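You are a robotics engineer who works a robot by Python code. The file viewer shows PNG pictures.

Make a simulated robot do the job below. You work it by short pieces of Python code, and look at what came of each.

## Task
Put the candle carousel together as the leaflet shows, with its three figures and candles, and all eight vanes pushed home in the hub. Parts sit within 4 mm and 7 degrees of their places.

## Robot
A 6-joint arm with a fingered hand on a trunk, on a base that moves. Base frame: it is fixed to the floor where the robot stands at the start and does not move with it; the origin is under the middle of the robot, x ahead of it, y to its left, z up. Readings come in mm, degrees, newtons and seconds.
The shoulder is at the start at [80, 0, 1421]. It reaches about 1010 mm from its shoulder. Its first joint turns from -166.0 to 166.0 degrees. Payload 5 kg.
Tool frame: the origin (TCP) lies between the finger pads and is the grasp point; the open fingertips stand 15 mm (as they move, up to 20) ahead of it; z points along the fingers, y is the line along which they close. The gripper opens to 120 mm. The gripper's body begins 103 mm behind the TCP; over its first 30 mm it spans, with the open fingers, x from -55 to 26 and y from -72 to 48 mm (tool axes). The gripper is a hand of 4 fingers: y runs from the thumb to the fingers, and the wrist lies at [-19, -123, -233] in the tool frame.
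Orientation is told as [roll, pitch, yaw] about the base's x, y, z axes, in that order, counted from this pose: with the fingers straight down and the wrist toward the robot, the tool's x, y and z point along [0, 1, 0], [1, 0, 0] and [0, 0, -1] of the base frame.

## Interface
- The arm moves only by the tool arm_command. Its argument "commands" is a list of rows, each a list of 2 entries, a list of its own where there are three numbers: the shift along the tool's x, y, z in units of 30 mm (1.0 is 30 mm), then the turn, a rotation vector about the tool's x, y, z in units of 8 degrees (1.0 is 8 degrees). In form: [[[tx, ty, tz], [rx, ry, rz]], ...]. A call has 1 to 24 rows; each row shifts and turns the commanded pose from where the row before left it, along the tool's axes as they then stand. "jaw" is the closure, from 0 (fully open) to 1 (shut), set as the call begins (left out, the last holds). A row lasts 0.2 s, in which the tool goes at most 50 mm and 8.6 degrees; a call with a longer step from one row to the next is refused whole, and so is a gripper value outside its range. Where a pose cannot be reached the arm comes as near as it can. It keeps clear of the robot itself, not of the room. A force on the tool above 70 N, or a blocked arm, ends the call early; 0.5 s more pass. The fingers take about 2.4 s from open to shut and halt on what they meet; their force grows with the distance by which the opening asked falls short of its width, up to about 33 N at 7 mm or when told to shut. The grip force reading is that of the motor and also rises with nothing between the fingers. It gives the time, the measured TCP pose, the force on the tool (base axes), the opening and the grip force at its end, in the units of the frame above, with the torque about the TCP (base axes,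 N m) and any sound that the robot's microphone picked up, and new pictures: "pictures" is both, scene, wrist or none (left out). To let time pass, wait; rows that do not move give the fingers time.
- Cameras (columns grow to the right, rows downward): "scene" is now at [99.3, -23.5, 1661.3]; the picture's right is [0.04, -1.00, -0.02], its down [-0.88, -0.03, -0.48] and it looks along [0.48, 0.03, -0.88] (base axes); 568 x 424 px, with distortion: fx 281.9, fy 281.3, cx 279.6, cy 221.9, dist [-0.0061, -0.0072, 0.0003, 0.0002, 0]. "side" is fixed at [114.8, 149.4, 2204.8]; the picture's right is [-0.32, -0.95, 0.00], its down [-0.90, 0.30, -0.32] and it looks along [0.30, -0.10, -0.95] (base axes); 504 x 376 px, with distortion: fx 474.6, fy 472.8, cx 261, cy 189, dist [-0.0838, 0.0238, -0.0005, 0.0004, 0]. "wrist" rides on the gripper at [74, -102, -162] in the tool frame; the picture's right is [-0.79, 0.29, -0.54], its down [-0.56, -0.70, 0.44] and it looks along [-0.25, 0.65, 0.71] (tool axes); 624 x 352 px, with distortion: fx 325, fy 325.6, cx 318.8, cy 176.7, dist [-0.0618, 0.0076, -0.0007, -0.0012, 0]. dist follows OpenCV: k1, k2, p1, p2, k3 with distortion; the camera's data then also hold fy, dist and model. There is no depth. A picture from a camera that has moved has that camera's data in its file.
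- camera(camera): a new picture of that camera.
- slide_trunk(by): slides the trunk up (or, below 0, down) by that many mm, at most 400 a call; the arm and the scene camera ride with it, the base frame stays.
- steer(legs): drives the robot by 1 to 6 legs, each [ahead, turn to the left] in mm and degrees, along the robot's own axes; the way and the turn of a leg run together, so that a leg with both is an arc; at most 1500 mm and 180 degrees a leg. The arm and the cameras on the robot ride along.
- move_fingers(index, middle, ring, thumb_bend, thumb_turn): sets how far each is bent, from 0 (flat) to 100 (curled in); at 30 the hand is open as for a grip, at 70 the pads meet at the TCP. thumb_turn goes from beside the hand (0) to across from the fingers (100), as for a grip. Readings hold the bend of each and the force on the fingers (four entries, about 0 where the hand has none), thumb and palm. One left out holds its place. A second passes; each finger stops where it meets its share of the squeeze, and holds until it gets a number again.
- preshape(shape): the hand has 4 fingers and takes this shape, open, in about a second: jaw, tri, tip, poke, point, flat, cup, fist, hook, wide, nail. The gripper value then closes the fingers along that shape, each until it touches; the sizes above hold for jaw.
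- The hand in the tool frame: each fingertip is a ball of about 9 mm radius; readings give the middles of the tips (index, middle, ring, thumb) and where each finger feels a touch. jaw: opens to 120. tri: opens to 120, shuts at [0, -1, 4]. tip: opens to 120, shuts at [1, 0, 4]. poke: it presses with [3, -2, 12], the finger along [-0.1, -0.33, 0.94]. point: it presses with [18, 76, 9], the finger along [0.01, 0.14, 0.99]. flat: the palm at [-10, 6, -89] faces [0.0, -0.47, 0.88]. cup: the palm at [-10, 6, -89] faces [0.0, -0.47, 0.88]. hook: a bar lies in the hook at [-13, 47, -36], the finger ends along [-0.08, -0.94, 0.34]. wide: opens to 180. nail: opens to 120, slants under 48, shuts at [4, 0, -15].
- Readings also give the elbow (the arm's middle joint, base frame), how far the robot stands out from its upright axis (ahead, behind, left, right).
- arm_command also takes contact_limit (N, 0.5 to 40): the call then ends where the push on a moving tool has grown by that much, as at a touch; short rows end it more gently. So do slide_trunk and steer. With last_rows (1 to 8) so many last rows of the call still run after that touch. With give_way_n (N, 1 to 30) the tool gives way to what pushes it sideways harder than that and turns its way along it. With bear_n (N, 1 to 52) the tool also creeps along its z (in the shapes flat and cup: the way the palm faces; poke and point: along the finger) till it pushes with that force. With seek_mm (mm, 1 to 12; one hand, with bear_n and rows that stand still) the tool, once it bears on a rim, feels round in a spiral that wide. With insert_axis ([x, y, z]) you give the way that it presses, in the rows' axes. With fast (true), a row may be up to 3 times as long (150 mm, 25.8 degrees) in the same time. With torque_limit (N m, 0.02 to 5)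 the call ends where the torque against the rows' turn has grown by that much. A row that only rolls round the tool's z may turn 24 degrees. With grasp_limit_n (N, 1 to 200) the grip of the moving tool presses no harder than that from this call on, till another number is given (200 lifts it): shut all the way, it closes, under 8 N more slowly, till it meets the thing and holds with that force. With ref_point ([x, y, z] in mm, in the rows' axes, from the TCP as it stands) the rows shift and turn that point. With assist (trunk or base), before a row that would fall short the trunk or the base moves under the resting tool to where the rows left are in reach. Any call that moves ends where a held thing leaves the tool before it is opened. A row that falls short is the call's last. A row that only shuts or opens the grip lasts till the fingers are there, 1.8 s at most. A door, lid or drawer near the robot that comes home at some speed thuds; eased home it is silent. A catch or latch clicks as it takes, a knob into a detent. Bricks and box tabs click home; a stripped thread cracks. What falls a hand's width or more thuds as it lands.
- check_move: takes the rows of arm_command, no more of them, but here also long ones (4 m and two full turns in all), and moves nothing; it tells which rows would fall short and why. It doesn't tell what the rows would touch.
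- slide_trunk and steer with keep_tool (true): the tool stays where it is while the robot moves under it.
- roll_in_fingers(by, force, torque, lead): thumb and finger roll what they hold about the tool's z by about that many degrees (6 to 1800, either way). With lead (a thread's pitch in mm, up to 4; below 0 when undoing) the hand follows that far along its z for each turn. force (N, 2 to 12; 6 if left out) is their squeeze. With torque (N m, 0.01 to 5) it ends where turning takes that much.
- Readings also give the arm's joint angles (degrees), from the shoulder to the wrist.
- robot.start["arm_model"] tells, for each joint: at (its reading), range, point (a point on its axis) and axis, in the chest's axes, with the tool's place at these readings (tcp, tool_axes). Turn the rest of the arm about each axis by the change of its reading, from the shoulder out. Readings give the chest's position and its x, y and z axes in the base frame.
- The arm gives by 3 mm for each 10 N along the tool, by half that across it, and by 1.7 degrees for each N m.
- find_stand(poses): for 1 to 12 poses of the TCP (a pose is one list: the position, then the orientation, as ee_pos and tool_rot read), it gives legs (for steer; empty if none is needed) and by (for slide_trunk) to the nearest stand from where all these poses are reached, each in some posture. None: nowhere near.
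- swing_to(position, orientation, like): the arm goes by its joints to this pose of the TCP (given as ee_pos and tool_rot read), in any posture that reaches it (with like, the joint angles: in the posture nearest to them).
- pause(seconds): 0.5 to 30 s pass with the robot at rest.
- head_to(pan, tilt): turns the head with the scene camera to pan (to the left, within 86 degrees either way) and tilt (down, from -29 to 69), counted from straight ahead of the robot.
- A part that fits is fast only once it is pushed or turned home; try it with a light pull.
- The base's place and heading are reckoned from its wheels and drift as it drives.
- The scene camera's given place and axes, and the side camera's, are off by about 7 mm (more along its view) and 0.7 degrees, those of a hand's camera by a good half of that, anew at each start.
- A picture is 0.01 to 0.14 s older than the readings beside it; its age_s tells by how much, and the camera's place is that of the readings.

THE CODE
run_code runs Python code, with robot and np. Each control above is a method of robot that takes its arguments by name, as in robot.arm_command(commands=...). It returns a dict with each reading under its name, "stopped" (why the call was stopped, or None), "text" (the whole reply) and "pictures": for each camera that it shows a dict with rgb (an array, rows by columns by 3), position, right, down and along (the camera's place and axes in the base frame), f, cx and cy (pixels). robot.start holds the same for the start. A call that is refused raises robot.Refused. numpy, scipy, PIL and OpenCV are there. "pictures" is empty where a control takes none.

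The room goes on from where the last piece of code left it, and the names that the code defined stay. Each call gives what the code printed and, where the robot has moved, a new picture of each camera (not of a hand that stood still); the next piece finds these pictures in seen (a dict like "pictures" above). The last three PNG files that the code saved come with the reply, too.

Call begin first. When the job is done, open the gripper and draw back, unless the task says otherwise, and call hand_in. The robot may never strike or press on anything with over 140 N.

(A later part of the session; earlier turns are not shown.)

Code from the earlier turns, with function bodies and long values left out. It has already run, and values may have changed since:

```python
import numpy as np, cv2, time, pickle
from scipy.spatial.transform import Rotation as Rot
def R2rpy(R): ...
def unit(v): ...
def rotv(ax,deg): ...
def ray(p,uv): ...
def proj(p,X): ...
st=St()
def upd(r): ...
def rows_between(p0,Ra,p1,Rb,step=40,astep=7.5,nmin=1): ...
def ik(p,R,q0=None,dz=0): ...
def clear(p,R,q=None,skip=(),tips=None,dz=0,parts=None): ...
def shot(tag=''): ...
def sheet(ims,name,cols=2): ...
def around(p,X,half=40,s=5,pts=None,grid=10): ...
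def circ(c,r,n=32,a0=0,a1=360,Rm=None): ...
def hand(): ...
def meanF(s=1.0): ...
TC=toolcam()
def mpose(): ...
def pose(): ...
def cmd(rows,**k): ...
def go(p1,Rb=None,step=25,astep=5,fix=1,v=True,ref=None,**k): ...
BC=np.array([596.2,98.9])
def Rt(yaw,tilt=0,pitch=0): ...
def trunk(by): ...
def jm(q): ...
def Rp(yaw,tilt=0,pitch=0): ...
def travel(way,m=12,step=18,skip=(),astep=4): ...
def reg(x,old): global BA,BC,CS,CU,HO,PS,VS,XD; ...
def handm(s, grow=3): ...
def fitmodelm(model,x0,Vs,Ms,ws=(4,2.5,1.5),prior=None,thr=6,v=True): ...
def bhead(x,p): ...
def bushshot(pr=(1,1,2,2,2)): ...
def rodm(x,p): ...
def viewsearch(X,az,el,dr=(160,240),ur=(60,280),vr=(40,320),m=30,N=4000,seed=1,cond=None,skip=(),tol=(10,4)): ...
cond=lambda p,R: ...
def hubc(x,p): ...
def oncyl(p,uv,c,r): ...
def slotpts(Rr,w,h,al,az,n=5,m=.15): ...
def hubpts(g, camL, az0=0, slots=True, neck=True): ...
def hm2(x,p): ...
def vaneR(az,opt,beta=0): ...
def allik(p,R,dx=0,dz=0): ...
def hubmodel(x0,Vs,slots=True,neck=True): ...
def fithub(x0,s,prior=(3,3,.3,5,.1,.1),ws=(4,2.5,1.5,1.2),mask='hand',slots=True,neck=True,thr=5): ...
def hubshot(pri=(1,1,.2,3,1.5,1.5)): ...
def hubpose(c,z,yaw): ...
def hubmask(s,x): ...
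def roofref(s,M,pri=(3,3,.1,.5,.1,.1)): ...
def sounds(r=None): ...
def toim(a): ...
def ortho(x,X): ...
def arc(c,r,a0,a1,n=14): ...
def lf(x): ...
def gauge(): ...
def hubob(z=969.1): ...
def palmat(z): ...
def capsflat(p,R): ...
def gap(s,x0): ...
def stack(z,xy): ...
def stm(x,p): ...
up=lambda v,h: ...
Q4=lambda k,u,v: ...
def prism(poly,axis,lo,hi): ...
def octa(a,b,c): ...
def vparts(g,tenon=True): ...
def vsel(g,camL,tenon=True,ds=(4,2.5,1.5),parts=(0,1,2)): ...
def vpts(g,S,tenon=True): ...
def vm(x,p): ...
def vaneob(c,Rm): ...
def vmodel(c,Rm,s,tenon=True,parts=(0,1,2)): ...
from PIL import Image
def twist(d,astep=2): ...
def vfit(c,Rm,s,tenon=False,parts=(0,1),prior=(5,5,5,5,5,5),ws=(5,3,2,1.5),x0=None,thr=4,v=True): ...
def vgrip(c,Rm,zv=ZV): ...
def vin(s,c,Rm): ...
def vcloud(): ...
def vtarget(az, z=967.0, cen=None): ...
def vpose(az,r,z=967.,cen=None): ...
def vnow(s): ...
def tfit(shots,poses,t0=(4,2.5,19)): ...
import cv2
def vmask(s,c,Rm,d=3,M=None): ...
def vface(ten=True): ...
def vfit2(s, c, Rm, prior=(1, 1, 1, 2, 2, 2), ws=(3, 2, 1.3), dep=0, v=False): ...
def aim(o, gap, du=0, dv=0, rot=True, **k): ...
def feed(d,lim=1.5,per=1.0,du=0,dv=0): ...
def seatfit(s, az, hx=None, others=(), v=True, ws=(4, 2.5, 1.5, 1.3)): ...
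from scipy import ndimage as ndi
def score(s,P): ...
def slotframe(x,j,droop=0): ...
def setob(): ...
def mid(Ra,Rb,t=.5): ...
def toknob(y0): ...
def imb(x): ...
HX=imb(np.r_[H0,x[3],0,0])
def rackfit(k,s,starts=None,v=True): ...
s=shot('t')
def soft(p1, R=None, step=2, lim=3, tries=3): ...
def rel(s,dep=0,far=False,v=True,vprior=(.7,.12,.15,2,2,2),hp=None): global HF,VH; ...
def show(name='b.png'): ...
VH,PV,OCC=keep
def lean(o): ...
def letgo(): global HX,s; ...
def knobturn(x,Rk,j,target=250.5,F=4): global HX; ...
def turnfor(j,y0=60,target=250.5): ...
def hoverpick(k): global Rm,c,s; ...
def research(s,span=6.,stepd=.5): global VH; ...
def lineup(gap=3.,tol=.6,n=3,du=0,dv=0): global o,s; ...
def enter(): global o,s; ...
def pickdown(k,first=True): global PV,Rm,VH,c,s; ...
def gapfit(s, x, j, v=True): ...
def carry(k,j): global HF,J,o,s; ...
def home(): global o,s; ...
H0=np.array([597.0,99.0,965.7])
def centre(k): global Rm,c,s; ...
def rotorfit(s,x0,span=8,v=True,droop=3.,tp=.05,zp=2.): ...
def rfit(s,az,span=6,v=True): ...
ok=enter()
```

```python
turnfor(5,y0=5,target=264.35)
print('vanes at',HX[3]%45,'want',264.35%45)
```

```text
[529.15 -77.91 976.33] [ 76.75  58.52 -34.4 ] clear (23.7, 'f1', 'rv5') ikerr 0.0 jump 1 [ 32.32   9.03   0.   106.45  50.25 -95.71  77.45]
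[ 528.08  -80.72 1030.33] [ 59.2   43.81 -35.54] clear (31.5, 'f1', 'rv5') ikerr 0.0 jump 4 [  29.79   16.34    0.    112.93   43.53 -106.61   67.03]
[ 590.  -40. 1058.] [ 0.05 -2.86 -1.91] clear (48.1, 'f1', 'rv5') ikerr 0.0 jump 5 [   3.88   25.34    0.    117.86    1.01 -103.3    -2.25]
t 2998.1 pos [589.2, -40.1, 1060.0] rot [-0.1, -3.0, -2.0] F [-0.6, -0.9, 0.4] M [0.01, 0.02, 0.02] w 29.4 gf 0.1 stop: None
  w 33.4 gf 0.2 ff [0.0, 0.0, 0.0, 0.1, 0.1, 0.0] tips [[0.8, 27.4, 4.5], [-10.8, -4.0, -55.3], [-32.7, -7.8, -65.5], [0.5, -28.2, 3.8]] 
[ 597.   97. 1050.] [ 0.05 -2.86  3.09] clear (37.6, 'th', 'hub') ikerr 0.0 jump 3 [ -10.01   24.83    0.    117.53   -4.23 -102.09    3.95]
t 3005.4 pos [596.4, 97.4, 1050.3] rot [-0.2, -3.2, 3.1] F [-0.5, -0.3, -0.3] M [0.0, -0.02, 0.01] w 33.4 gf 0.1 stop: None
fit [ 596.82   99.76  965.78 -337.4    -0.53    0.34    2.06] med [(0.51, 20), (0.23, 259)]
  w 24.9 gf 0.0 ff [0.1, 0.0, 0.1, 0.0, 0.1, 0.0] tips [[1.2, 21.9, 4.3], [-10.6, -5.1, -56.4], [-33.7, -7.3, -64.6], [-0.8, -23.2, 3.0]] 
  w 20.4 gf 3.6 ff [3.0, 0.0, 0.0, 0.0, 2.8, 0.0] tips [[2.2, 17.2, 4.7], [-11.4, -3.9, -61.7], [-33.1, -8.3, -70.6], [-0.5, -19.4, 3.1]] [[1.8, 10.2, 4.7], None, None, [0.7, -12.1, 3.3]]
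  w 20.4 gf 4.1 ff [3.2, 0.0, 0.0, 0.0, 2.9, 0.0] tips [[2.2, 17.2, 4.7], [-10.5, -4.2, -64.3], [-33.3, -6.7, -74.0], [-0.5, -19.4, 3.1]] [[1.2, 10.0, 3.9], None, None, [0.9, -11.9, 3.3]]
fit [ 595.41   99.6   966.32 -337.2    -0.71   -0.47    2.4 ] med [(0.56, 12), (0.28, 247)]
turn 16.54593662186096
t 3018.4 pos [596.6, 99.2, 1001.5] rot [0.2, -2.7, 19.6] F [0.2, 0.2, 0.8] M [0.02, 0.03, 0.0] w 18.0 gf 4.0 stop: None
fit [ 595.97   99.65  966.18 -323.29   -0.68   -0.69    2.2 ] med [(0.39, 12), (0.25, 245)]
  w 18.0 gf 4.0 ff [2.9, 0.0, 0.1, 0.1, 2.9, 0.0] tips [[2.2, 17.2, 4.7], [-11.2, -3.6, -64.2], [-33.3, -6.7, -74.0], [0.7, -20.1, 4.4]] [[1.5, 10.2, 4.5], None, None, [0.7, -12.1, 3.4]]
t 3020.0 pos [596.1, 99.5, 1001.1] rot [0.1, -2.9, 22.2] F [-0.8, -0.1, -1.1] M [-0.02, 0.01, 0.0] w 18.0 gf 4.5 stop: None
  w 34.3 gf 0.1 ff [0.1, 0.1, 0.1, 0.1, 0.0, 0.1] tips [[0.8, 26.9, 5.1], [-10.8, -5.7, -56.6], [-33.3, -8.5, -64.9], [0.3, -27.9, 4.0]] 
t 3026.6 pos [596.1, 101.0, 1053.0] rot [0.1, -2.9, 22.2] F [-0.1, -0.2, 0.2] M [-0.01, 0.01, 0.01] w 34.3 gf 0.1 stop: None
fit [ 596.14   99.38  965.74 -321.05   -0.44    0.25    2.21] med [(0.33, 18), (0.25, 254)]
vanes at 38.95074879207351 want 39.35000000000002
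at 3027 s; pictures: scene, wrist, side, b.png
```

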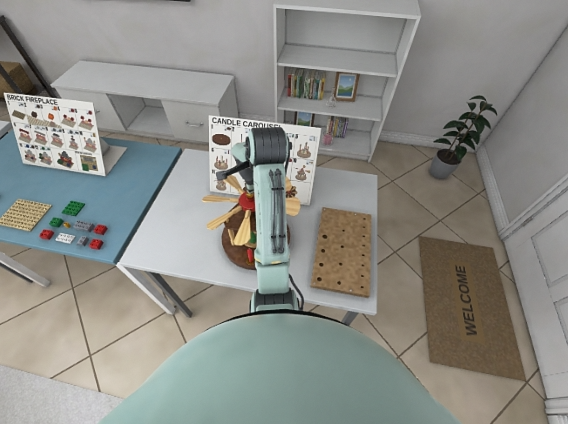

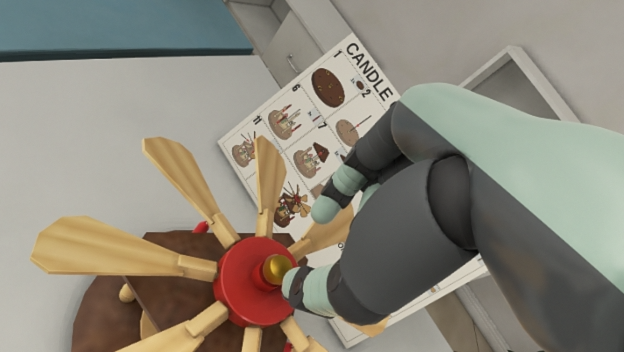

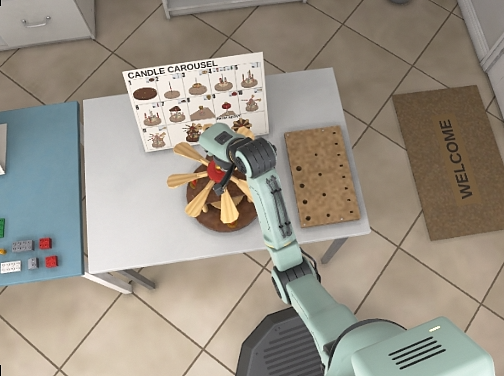

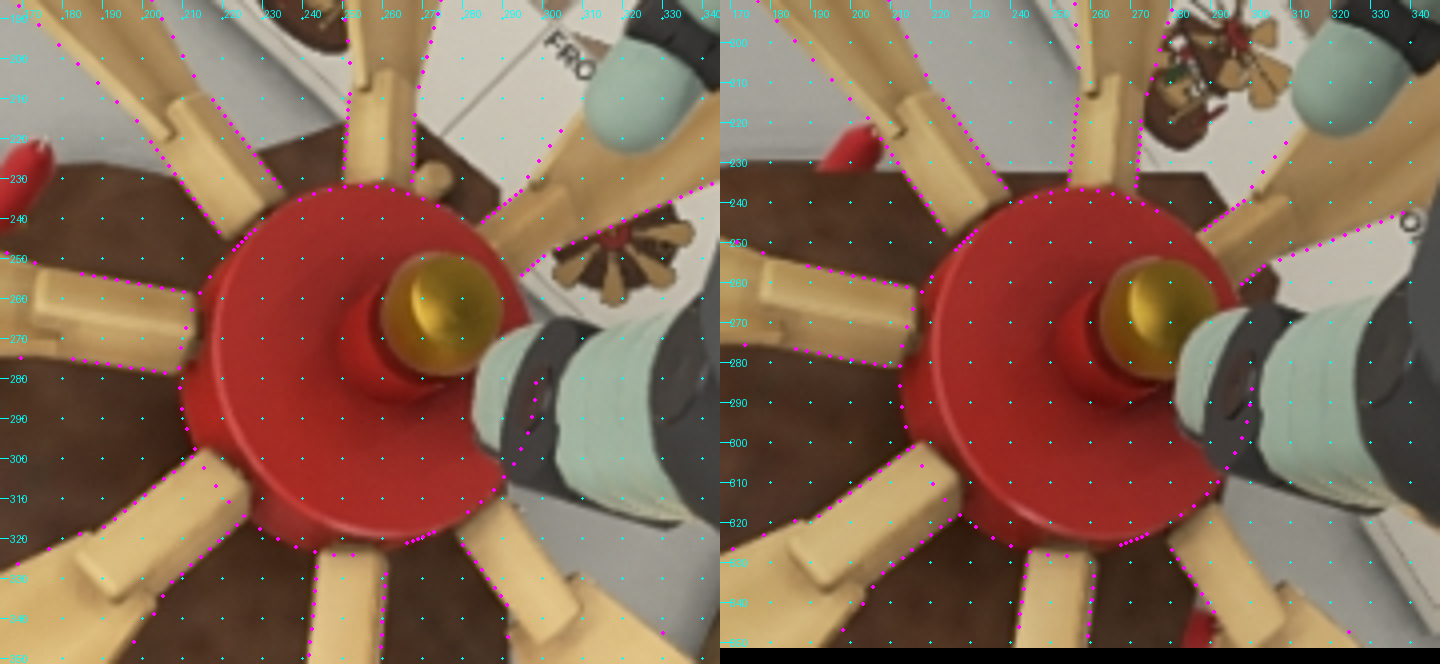

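```python
print(st.r['joint angles'],st.r['trunk travel left (down, up)'])
# poses whose camera is right above the hub
def campose(C,X,px,roll):
    v=ray(TC,px) if False else None
    d=np.array([(px[0]-TC['cx'])/TC['f'],(px[1]-TC['cy'])/TC['f'],1.]);dT=unit(np.c_[TC['right'],TC['down'],TC['along']]@d)
    dW=unit(np.array(X,float)-C);Ra=Rot.align_vectors([dW],[dT])[0].as_matrix();R=rotv(dW,roll)@Ra
    return C-R@TC['position'],R
q0=np.array(st.r['joint angles'])
res=[]
for h in (300,330):
  for roll in range(-180,180,15):
    p,R=campose(H0+[0,0,h],H0,(150,176),roll)
    for dz in (0,120):
        try: out=ik(p,R,q0,dz)
        except Exception as e: print(e);break
        res.append((h,roll,dz,np.round(p),np.round(R2rpy(R)),out))
print(res[0])
```

```text
(X, az, el, dr=(160, 240), ur=(60, 280), vr=(40, 320), m=30, N=4000, seed=1, cond=None, skip=(), tol=(10, 4))
[-4.7, 26.0, 0.0, 115.6, 11.7, -102.2, -11.5] [-669.0, 171.0]
(300, -180, 0, array([ 691.,   61., 1083.]), array([-9., 27., 54.]), (array([  -6.87,   54.88,    0.  ,   70.9 ,    2.77, -113.18,  -51.44]), np.float64(4.1894714782144347e-13)))
at 3027 s; pictures: none, as the robot has not moved
```

```python
for h,roll,dz,p,e,(q,err) in res:
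    if err<.1 and jm(q)>5:
        pp,R=campose(H0+[0,0,h],H0,(150,176),roll);print(h,roll,dz,p,e,np.round(q),round(jm(q)),clear(pp,R))
```

```text
300 -180 120 [ 691.   61. 1083.] [-9. 27. 54.] [  -7.   47.    0.   65.    3. -100.  -52.] 13 (88.0, 'f0', 'rv7')
300 -165 120 [ 678.   38. 1083.] [-9. 27. 39.] [  -5.   45.    0.   69.   -0. -101.  -40.] 12 (87.8, 'f0', 'rv6')
300 -150 120 [ 660.   19. 1083.] [-9. 27. 24.] [  -4.   43.    0.   74.   -3. -104.  -27.] 9 (83.5, 'f0', 'rv6')
300 -135 120 [ 637.    6. 1083.] [-9. 27.  9.] [  -3.   40.    0.   79.   -6. -108.  -14.] 5 (88.0, 'f0', 'rv6')
300 120 120 [ 677.  162. 1083.] [ -9.  27. 114.] [ -14.   47.    0.   65.   11. -106. -102.] 7 (83.5, 'f0', 'rv0')
300 135 120 [ 690.  139. 1083.] [-9. 27. 99.] [ -12.   49.    0.   62.   10. -102.  -89.] 11 (88.0, 'f0', 'rv0')
300 150 120 [ 697.  113. 1083.] [-9. 27. 84.] [ -11.   49.    0.   61.    8. -100.  -77.] 13 (87.8, 'f0', 'rv7')
300 165 120 [ 698.   87. 1083.] [-9. 27. 69.] [ -9.  49.   0.  62.   5. -99. -65.] 14 (83.5, 'f0', 'rv7')
330 -180 120 [ 691.   61. 1113.] [-9. 27. 54.] [  -7.   49.    0.   67.    3. -103.  -52.] 10 (116.9, 'f0', 'rv7')
330 -165 120 [ 678.   38. 1113.] [-9. 27. 39.] [  -5.   47.    0.   71.   -0. -105.  -40.] 8 (116.8, 'f0', 'rv6')
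330 -150 120 [ 660.   19. 1113.] [-9. 27. 24.] [  -4.   45.    0.   76.   -3. -108.  -27.] 5 (113.4, 'f0', 'rv6')
330 135 120 [ 690.  139. 1113.] [-9. 27. 99.] [ -12.   50.    0.   64.   10. -106.  -89.] 7 (116.9, 'f0', 'rv0')
330 150 120 [ 697.  113. 1113.] [-9. 27. 84.] [ -11.   51.    0.   64.    8. -104.  -77.] 9 (116.8, 'f0', 'rv7')
330 165 120 [ 698.   87. 1113.] [-9. 27. 69.] [  -9.   50.    0.   65.    5. -103.  -64.] 10 (113.4, 'f0', 'rv7')
at 3027 s; pictures: none, as the robot has not moved
```

```python
trunk(120)
pV,RV_=campose(H0+[0,0,300],H0,(150,176),-180)
p,R=pose()
travel([(np.array([620,90,1085.]),mid(R,RV_,.3)),(pV,RV_)],step=15)
s=shot('top');x,P=rfit(s,HX[3],3)
Ps=[]
for j in range(8):
    y,Pj=gapfit(s,x,j);Ps.append(Pj)
sheet([around(s,x[:3],175,3,pts=np.vstack(Ps))],'a.png',1);sheet([around(s,x[:3],70,9)],'b.png',1)
```

```text
t 3030.1 pos [596.6, 101.4, 1053.5] rot [0.1, -2.9, 22.2] F [0.0, 0.0, 0.3] M [0.02, -0.01, -0.02] w 34.3 gf 0.1 stop: None
[-52.9, -0.8, 1509.7] [-4.8, 16.2, 0.0, 107.4, 11.5, -84.6, -15.0]
[ 620.   90. 1085.] [-4.32  5.56 32.09] clear (53.7, 'th', 'hub') ikerr 0.0 jump 6 [ -4.7   26.72   0.   100.28  11.03 -96.45 -25.41]
[ 691.15   61.36 1083.42] [-8.93 27.27 54.33] clear (76.5, 'th', 'hub') ikerr 0.0 jump 8 [ -6.77  47.26   0.    65.19   2.6  -99.88 -52.18]
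t 3035.7 pos [692.0, 61.5, 1082.7] rot [-9.1, 27.3, 54.3] F [0.2, -0.6, 0.4] M [0.01, 0.03, 0.0] w 34.3 gf 0.1 stop: None
code164:17: RuntimeWarning: invalid value encountered in arccos
  a=np.radians(az)+sg*np.arccos(r/D);b=r*np.array([np.cos(a),np.sin(a),0]);M.append(line(b+[0,0,z0],b+[0,0,z1],6))
code135:15: RuntimeWarning: invalid value encountered in cast
  if M is not None: ok&=M[np.clip(uv[:,1].astype(int),0,351),np.clip(uv[:,0].astype(int),0,623)]>0
fit [ 596.35  100.38  965.72 -321.2    -0.39   -0.35    2.37] med [(0.45, 20), (0.27, 406)]
vane 0 out by 7.1 tilts [-3.3  2.6  1.1] n 101 tip pts 23
vane 1 out by 5.7 tilts [-2.4  2.2  2.3] n 90 tip pts 12
vane 2 out by 2.8 tilts [-0.7  0.6  0.3] n 91 tip pts 16
vane 3 out by 4.9 tilts [-0.1  0.9  1.8] n 53 tip pts 0
vane 4 out by 2.6 tilts [-0.4  0.8  4.4] n 70 tip pts 0
vane 5 out by 4.0 tilts [-1.1  1.3  2.1] n 86 tip pts 8
vane 6 out by 2.2 tilts [-0.3  0.3  0.7] n 101 tip pts 23
vane 7 out by 2.1 tilts [-0.4  0.2  0.3] n 99 tip pts 21
at 3036 s; pictures: scene, wrist, side, a.png, b.png
```

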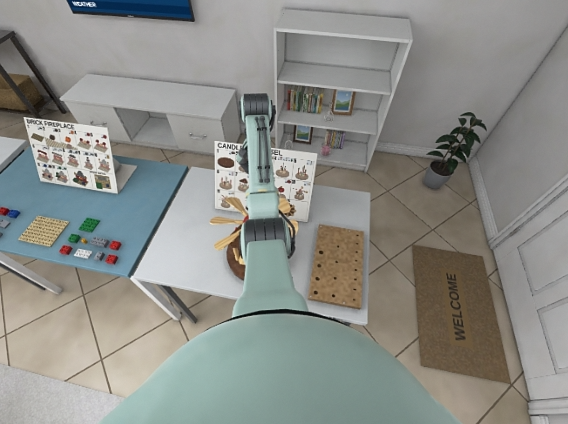

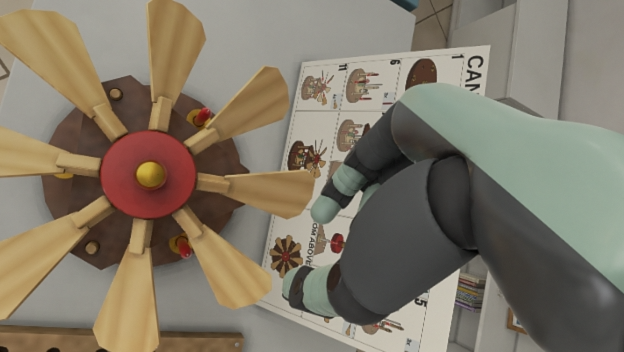

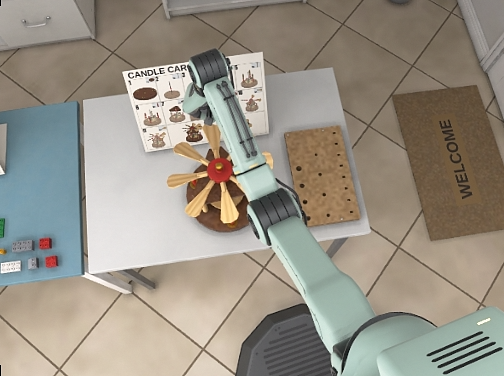

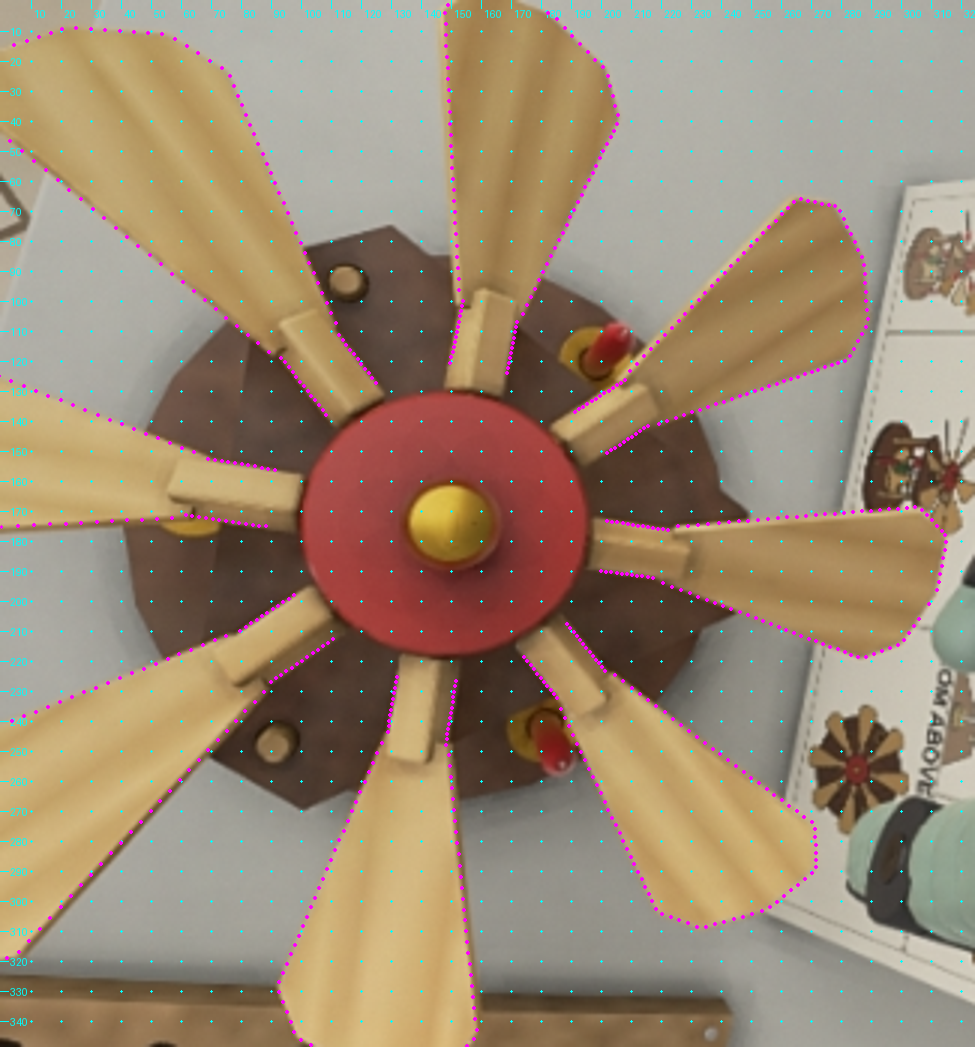

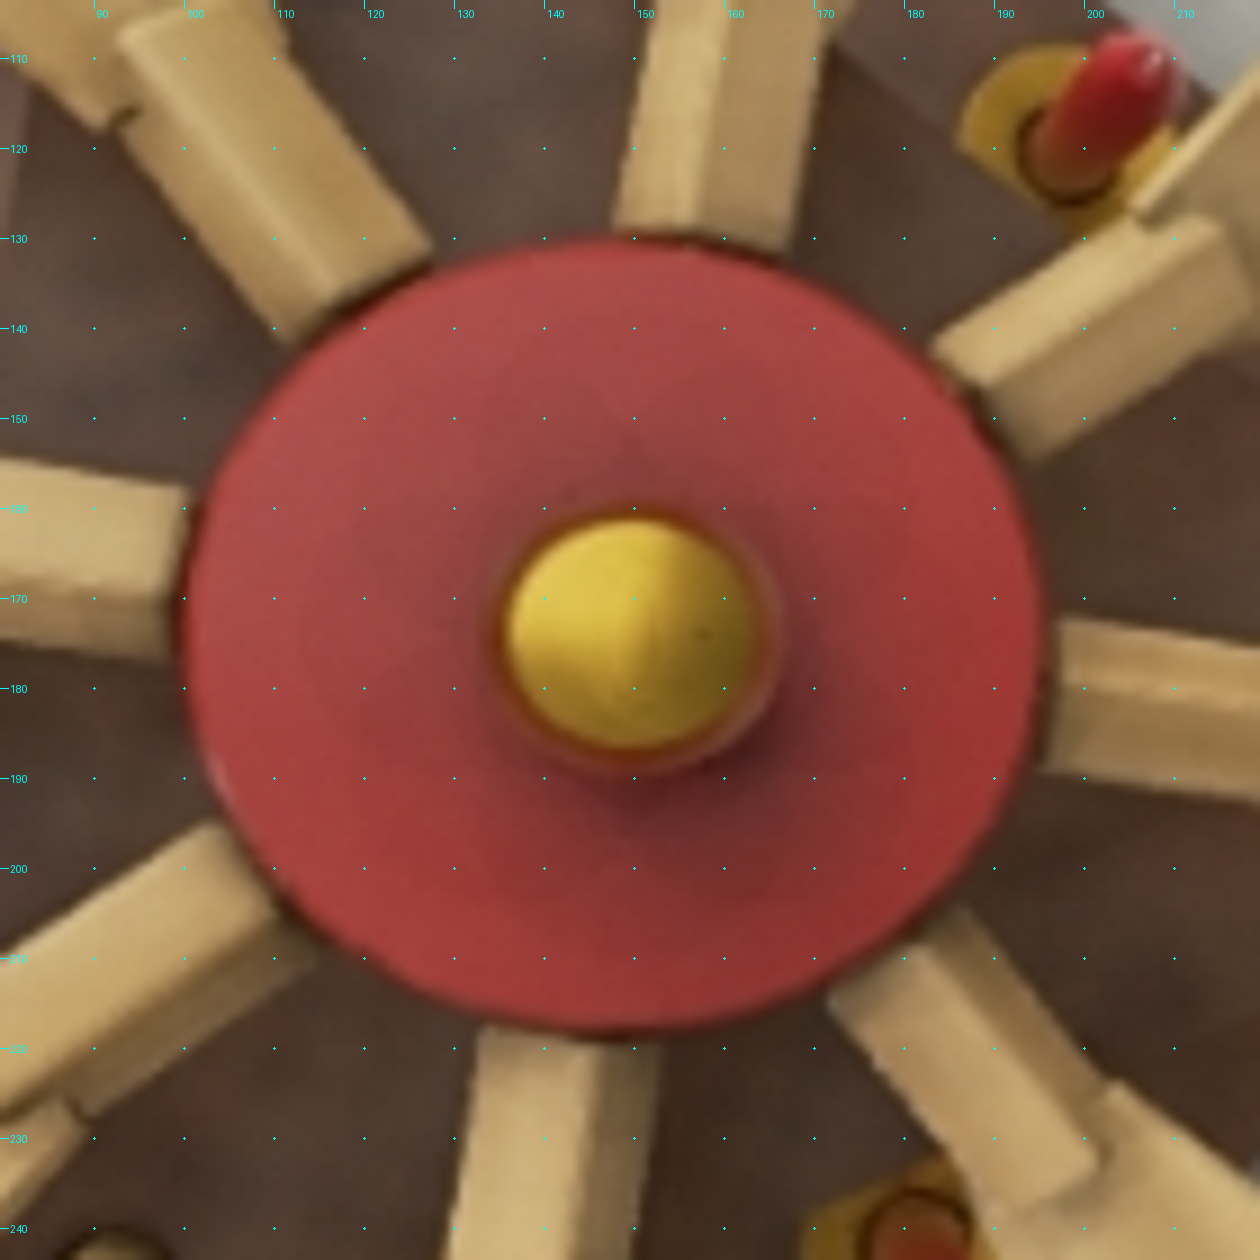

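```python
def samp(s,X):
    uv=proj(s,X);return np.stack([ndi.map_coordinates(s['rgb'][...,k].astype(float),[uv[:,1],uv[:,0]],order=3) for k in range(3)],-1)
def joints(s,x):
    def mrim(y,p):
        X,T=circ([y[0],y[1],x[2]+9.2],y[2],72);return X,T
    M=np.zeros((352,624),np.uint8)
    for j in range(8): M|=vmask(s,*slotframe(x,j,3),3)
    y=fitmodelm(mrim,[x[0],x[1],35],[s],[(M==0).astype(np.uint8)],ws=(4,2.5,1.5),thr=4)
    C=np.array([y[0],y[1],x[2]]);strips=[]
    for j in range(8):
        a=np.radians(x[3]+45*j);er=np.array([np.cos(a),np.sin(a),0]);et=np.array([-er[1],er[0],0])
        rr=np.arange(25,72,.1);tt=np.arange(-12,12,.1)
        X=(C+rr[None,:,None]*er+tt[:,None,None]*et+np.array([0,0,1])*(6.5-(rr[None,:,None]-35)*.05)).reshape(-1,3)
        I=samp(s,X).reshape(len(tt),len(rr),3);strips.append(np.clip(I,0,255).astype(np.uint8))
        g=I[(np.abs(tt-1.5)<3)].mean(0);G=g[:,1];Rr=g[:,0]-g[:,1]
        k=(rr>33)&(rr<42);dG=np.gradient(G);r1=rr[k][np.argmax(dG[k])];k2=(rr>32)&(rr<38);r0=rr[k2][np.argmin(np.gradient(g[:,0])[k2])]
        print('vane',j,'az %.0f'%(np.degrees(a)%360),'rim %.1f shoulder %.1f'%(r0,r1))
    return strips
st_=joints(s,x)
im=np.vstack([np.hstack(st_[:4]),np.hstack(st_[4:])]);Image.fromarray(im).save('b.png')
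```

```text
fit [596.17 100.44  34.74] med [(0.12, 19)]
vane 0 az 39 rim 35.5 shoulder 37.5
vane 1 az 84 rim 35.2 shoulder 36.8
vane 2 az 129 rim 35.1 shoulder 37.2
vane 3 az 174 rim 34.9 shoulder 36.1
vane 4 az 219 rim 35.1 shoulder 36.6
vane 5 az 264 rim 35.0 shoulder 36.5
vane 6 az 309 rim 34.7 shoulder 37.0
vane 7 az 354 rim 34.7 shoulder 37.0
at 3036 s; pictures: b.png
```

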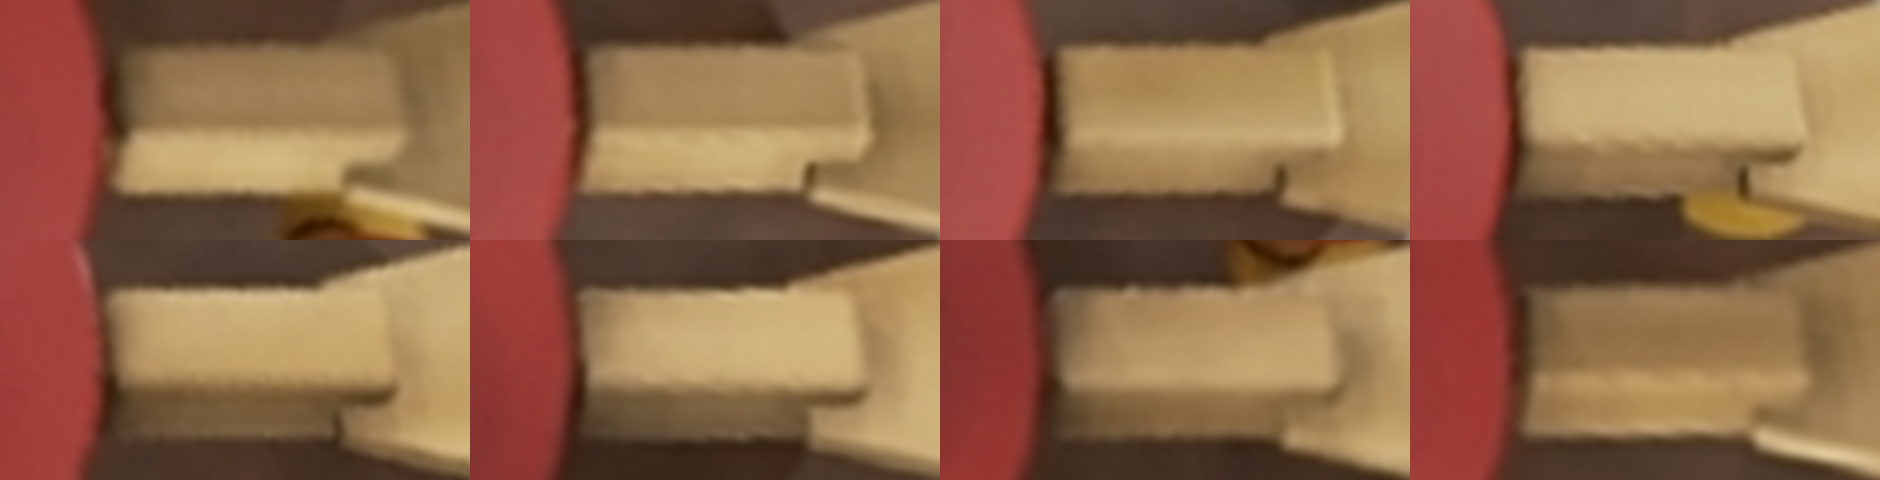

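```python
sT=s;MV=np.zeros((352,624),np.uint8)
for j in range(8): MV|=vmask(s,*slotframe(x,j,3),4)
hm=np.zeros((352,624),np.uint8);cv2.fillConvexPoly(hm,cv2.convexHull(np.round(proj(s,circ(x[:3]+[0,0,10],38,24)[0])).astype(np.int32)),1)
M=((MV==0)&(hm==0)&(handm(s)>0)).astype(np.uint8)
xr,Pr=roofref(s,M,pri=(3,3,.1,2,.1,.1))
def mcup(y,p):
    L=[]
    for k,da in (('L',0),('N',120),('R',240)):
        a=np.radians(y[2]+da);cc=[y[0]+102.1*np.cos(a),y[1]+102.1*np.sin(a),766.4];L+=[circ(cc,17,36)]
    return np.vstack([a[0] for a in L]),np.vstack([a[1] for a in L])
xb=fitmodelm(mcup,[*BC,BA],[s],[M],ws=(4,2.5,1.5),thr=8)
Pb=mcup(xb,s)[0]
sheet([around(s,x[:3],115,7,pts=np.vstack([Pr,Pb]))],'b.png',1)
```

```text
fit [597.57  99.3  905.55 114.9   -0.01   0.03] med [(0.25, 40)]
fit [596.97  98.62  54.81] med [(0.12, 25)]
at 3036 s; pictures: b.png
```

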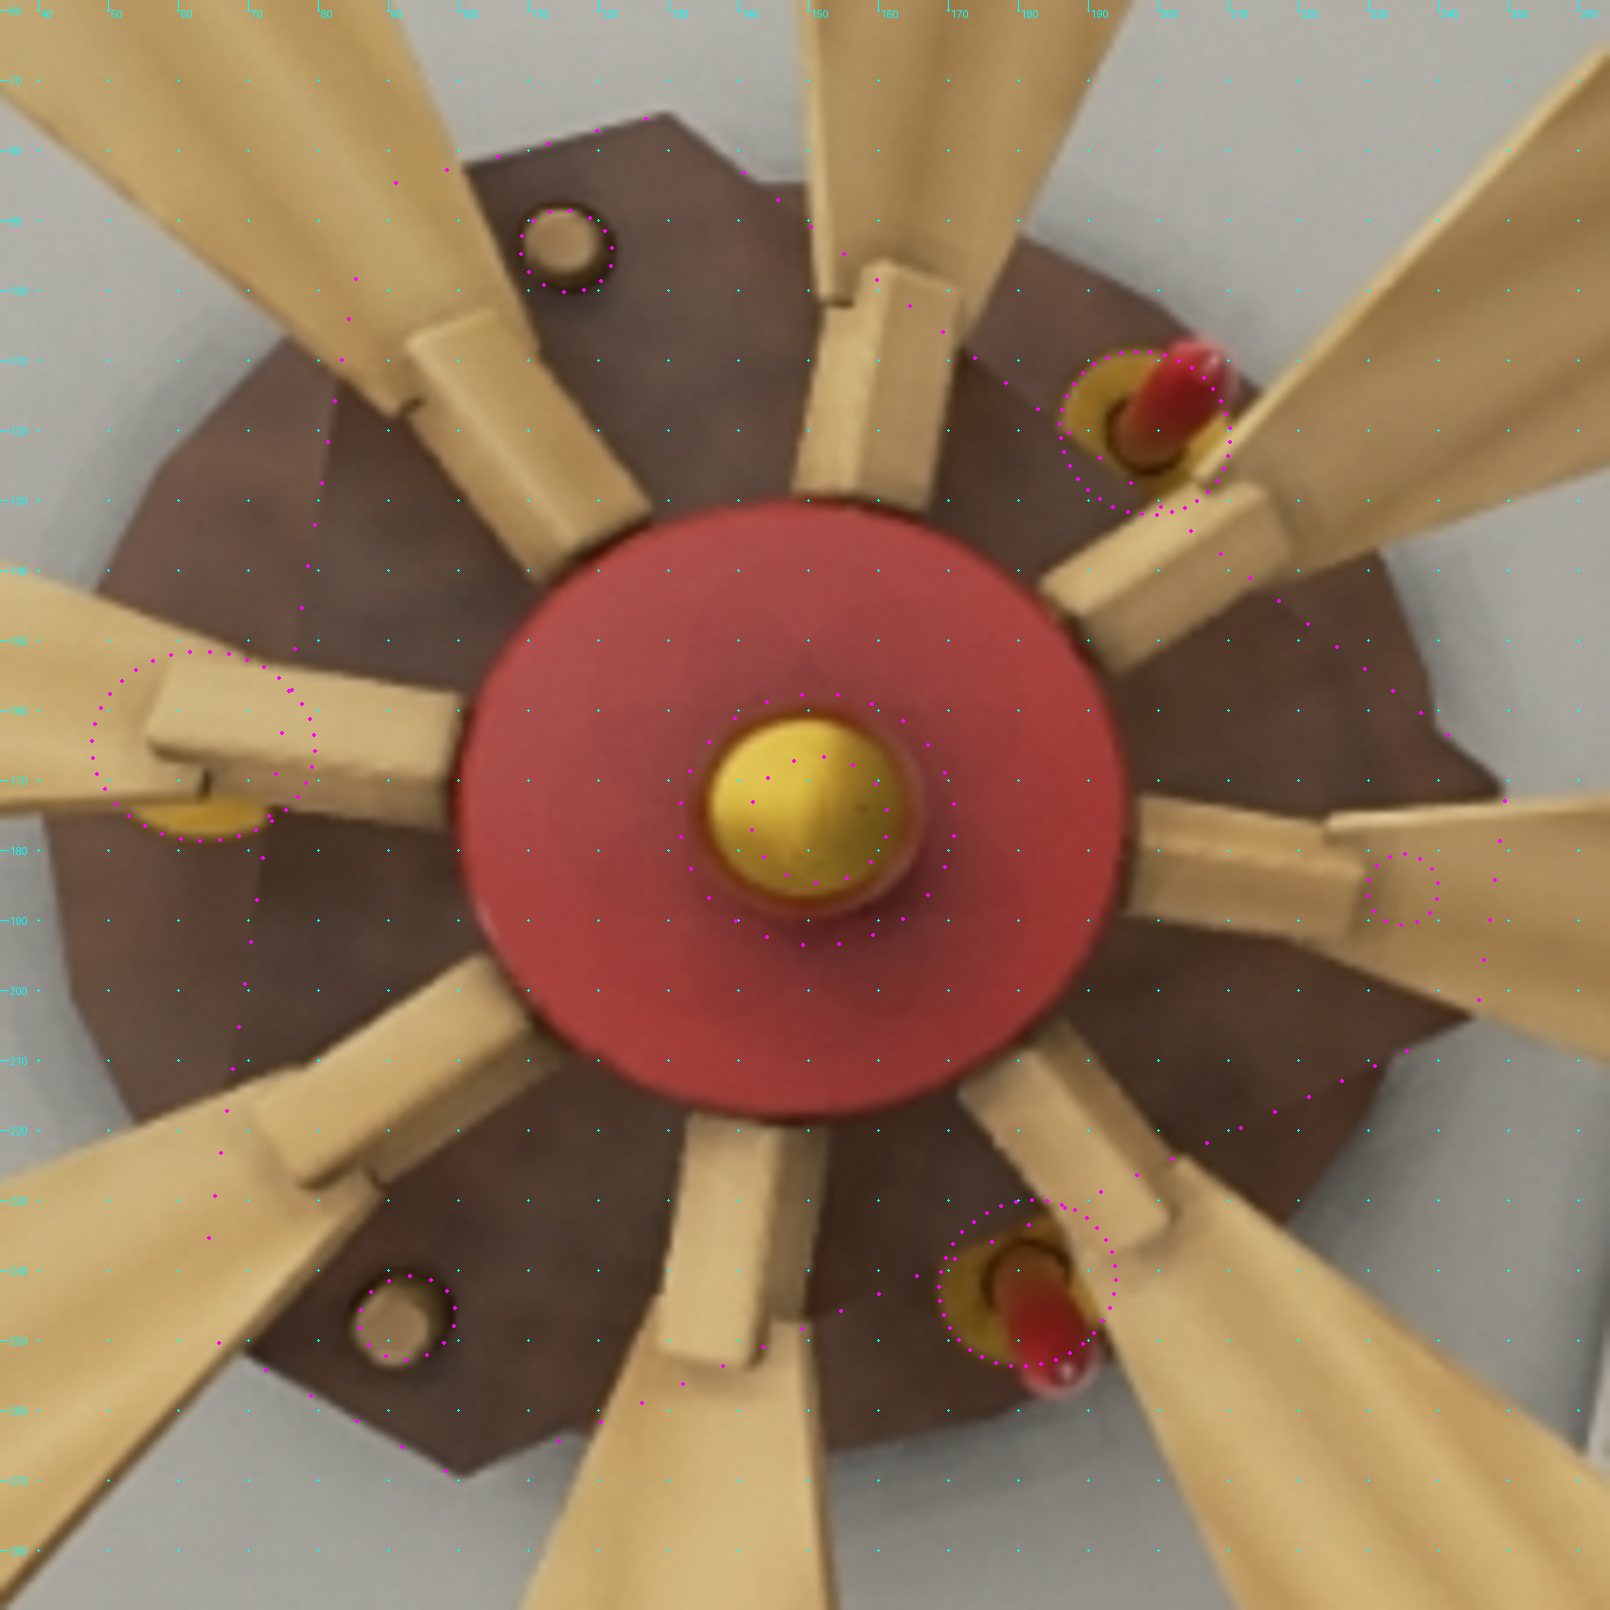

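```python
x0T=x.copy()
p,R=pose();travel([(np.array([620,90,1085.]),mid(Rp(20,0),R,.3)),(np.array([597,97,1075.]),Rp(15,0))],step=15)
trunk(-80)
r=robot.preshape(shape='poke');upd(r);hand();print(r['text'])
s=shot('poke');Image.fromarray(s['rgb']).resize((1248,704),Image.LANCZOS).save('w.png')
```

```text
[ 620.   90. 1085.] [-4.59  5.51 29.18] clear (71.3, 'th', 'hub') ikerr 0.0 jump 9 [ -5.3   26.35   0.   100.92   9.08 -96.07 -22.75]
[ 597.   97. 1075.] [ 0.05 -2.86 13.09] clear (59.8, 'th', 'hub') ikerr 0.0 jump 6 [ -6.83  16.88   0.   110.79   4.34 -87.48  -5.47]
t 3042.3 pos [597.1, 96.7, 1075.2] rot [-0.1, -3.2, 13.1] F [-1.0, -0.2, 0.3] M [0.02, -0.02, 0.02] w 34.3 gf 0.1 stop: None
t 3045.2 pos [596.5, 97.3, 1076.8] rot [-0.1, -3.0, 13.0] F [-1.0, 0.4, 0.7] M [0.04, -0.01, -0.02] w 34.3 gf 0.0 stop: None
[-53.3, -1.2, 1431.8] [-6.9, 23.2, 0.0, 116.0, 4.3, -98.8, -4.7]
  w 0.0 gf 0.0 ff [0.0, 0.1, 0.0, 0.1, 0.0, 0.0] tips [[3.2, 4.8, 5.4], [-12.2, -4.3, -52.6], [-33.5, -9.4, -58.4], [15.4, -2.2, -44.5]] 
clock: 3046.8
ee_pos: [596.3, 97.2, 1076.9]
tool_rot: [-0.1, -3.1, 13.1]
force: [-0.1, -0.8, 0.2]
moment: [-0.03, -0.01, 0.03]
gripper_width: 0.0
finger_force: 0.0
shape: poke
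bend: [68.0, 92.0, 92.0, 100.0, 91.0]
finger forces: [0.0, 0.1, 0.0, 0.1, 0.0, 0.0]
fingertips: [[3.2, 4.8, 5.4], [-12.2, -4.3, -52.6], [-33.5, -9.4, -58.4], [15.4, -2.2, -44.5]]
joint angles: [-6.9, 23.2, 0.0, 116.1, 4.3, -98.8, -4.7]
elbow: [204.7, 22.9, 1072.1]
trunk travel left (down, up): [-709.0, 131.0]
robot x, y, heading: [-66.6, -1.1, -0.9]
stands out: [718.0, 296.0, 338.0, 338.0]
chest position: [-53.5, -1.2, 1431.8]
chest axes: [[0.9999, -0.0097, -0.0097], [0.0097, 1.0, 0.0005], [0.0096, -0.0006, 1.0]]
head pan, tilt: [2.0, 55.0]
at 3047 s; pictures: scene, wrist, side, w.png
```

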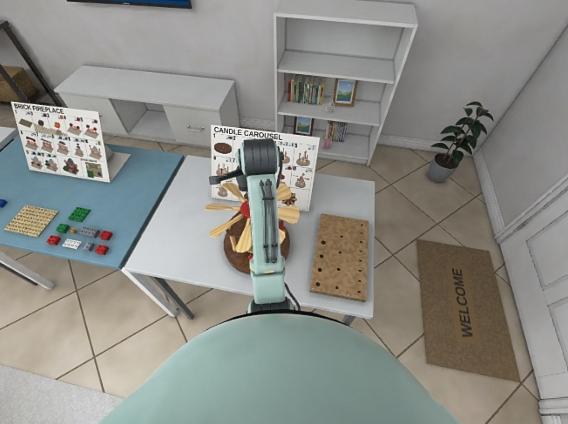

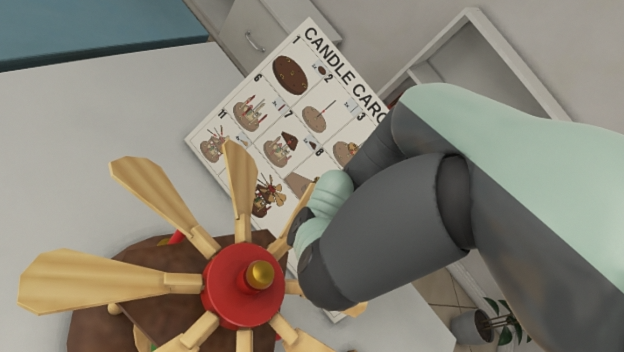

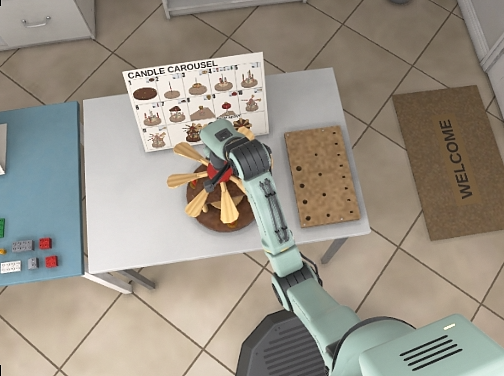

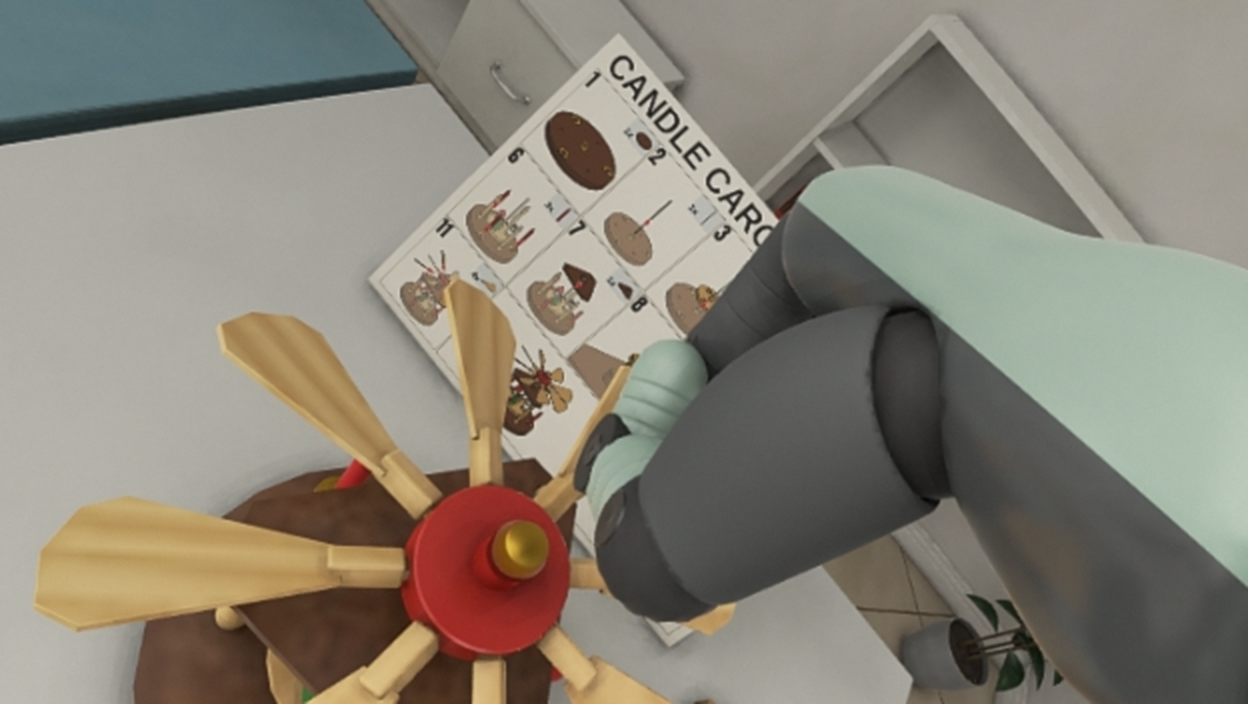

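```python
FT=np.array([3.2,4.8,5.4]);HC=np.array([596.3,99.9])
def erv(az): return np.array([np.cos(np.radians(az)),np.sin(np.radians(az)),0])
def fpos(az,r,z,R): return np.r_[HC,0]+erv(az)*r+[0,0,z]-R@FT
def topush(az,yaw):
    R=Rt(yaw,0,0);p0,R0_=pose()
    travel([(np.r_[p0[:2],max(p0[2],1040)],R0_),(fpos(az,176,1030,R),R),(fpos(az,176,985,R),R)],m=10,step=16)
    go(fpos(az,174,959,R),R,step=5,v=False);go(fpos(az,168,959,R),R,step=3,v=False);return R
def push(az,R,Fmax=1.2):
    er=erv(az);rr=lambda: float((mpose()[0]+R@FT-np.r_[HC,0])@er)
    for i in range(9):
        p,_=pose();d=4 if i==0 else 2
        r=cmd(rows_between(p,R,p-er*d,R,step=1),contact_limit=2.5);f=meanF();t=st.r.get('touch')
        print('  r %.1f z %.1f'%(rr(),(mpose()[0]+R@FT)[2]),'F out %.2f side %.2f up %.2f'%(f@er,f@np.cross([0,0,1],er),f[2]),'ff',st.r['finger forces'][0],t[0] if t else None,sounds(r),'STOP' if r['stopped'] else '')
        if f@er>Fmax or st.r['finger forces'][0]>Fmax+.3 or rr()<152: break
    s=shot('push');p,_=pose();go(p+er*6,R,step=1,fix=0,v=False);go(fpos(az,176,959,R),R,step=3,fix=0,v=False);go(fpos(az,178,1000,R),R,step=8,fix=0,v=False);return s
setob()
az=HX[3]%360;print(az)
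R=topush(az,39);s0=shot('pre');s=push(az,R);s1=shot('post')
Image.fromarray(np.vstack([s0['rgb'],s['rgb']])).resize((1248,1408),Image.LANCZOS).save('w.png')
```

```text
38.95074879207351
[ 596.5   97.3 1076.8] [-0.1 -3.  13. ] clear (57.2, 'f0', 'hub') ikerr 0.0 jump 1 [ -7.04  23.63   0.   116.38   4.09 -99.63  -4.44]
[ 731.46  205.04 1035.4 ] [ 0.  0. 39.] clear (56.9, 'f0', 'hub') ikerr 0.0 jump 8 [-10.97  43.9    0.    71.65  16.79 -81.9  -26.03]
[731.46 205.04 990.4 ] [ 0.  0. 39.] clear (25.1, 'f0', 'rv0') ikerr 0.0 jump 3 [-10.96  41.9    0.    67.65  17.14 -76.17 -27.82]
t 3055.3 pos [732.5, 204.8, 988.1] rot [-0.1, 0.2, 39.3] F [0.4, 0.1, -0.1] M [-0.02, 0.0, -0.02] w 0.0 gf 0.1 stop: None
  r 164.0 z 957.1 F out 0.32 side 0.03 up 0.06 ff 0.2 None [] 
  r 163.8 z 956.8 F out 0.06 side -0.06 up 0.15 ff 0.2 None [] 
  r 161.9 z 956.4 F out 0.54 side 0.06 up -0.11 ff 0.5 [3.7, -8.4, 3.6] [] 
  r 158.8 z 957.2 F out 0.45 side -0.07 up -0.12 ff 0.4 [4.4, -7.6, 2.0] [] 
  r 157.5 z 956.6 F out 1.34 side 0.32 up -0.15 ff 1.2 [4.2, -7.0, 2.3] []
at 3080 s; pictures: scene, wrist, side, w.png
```

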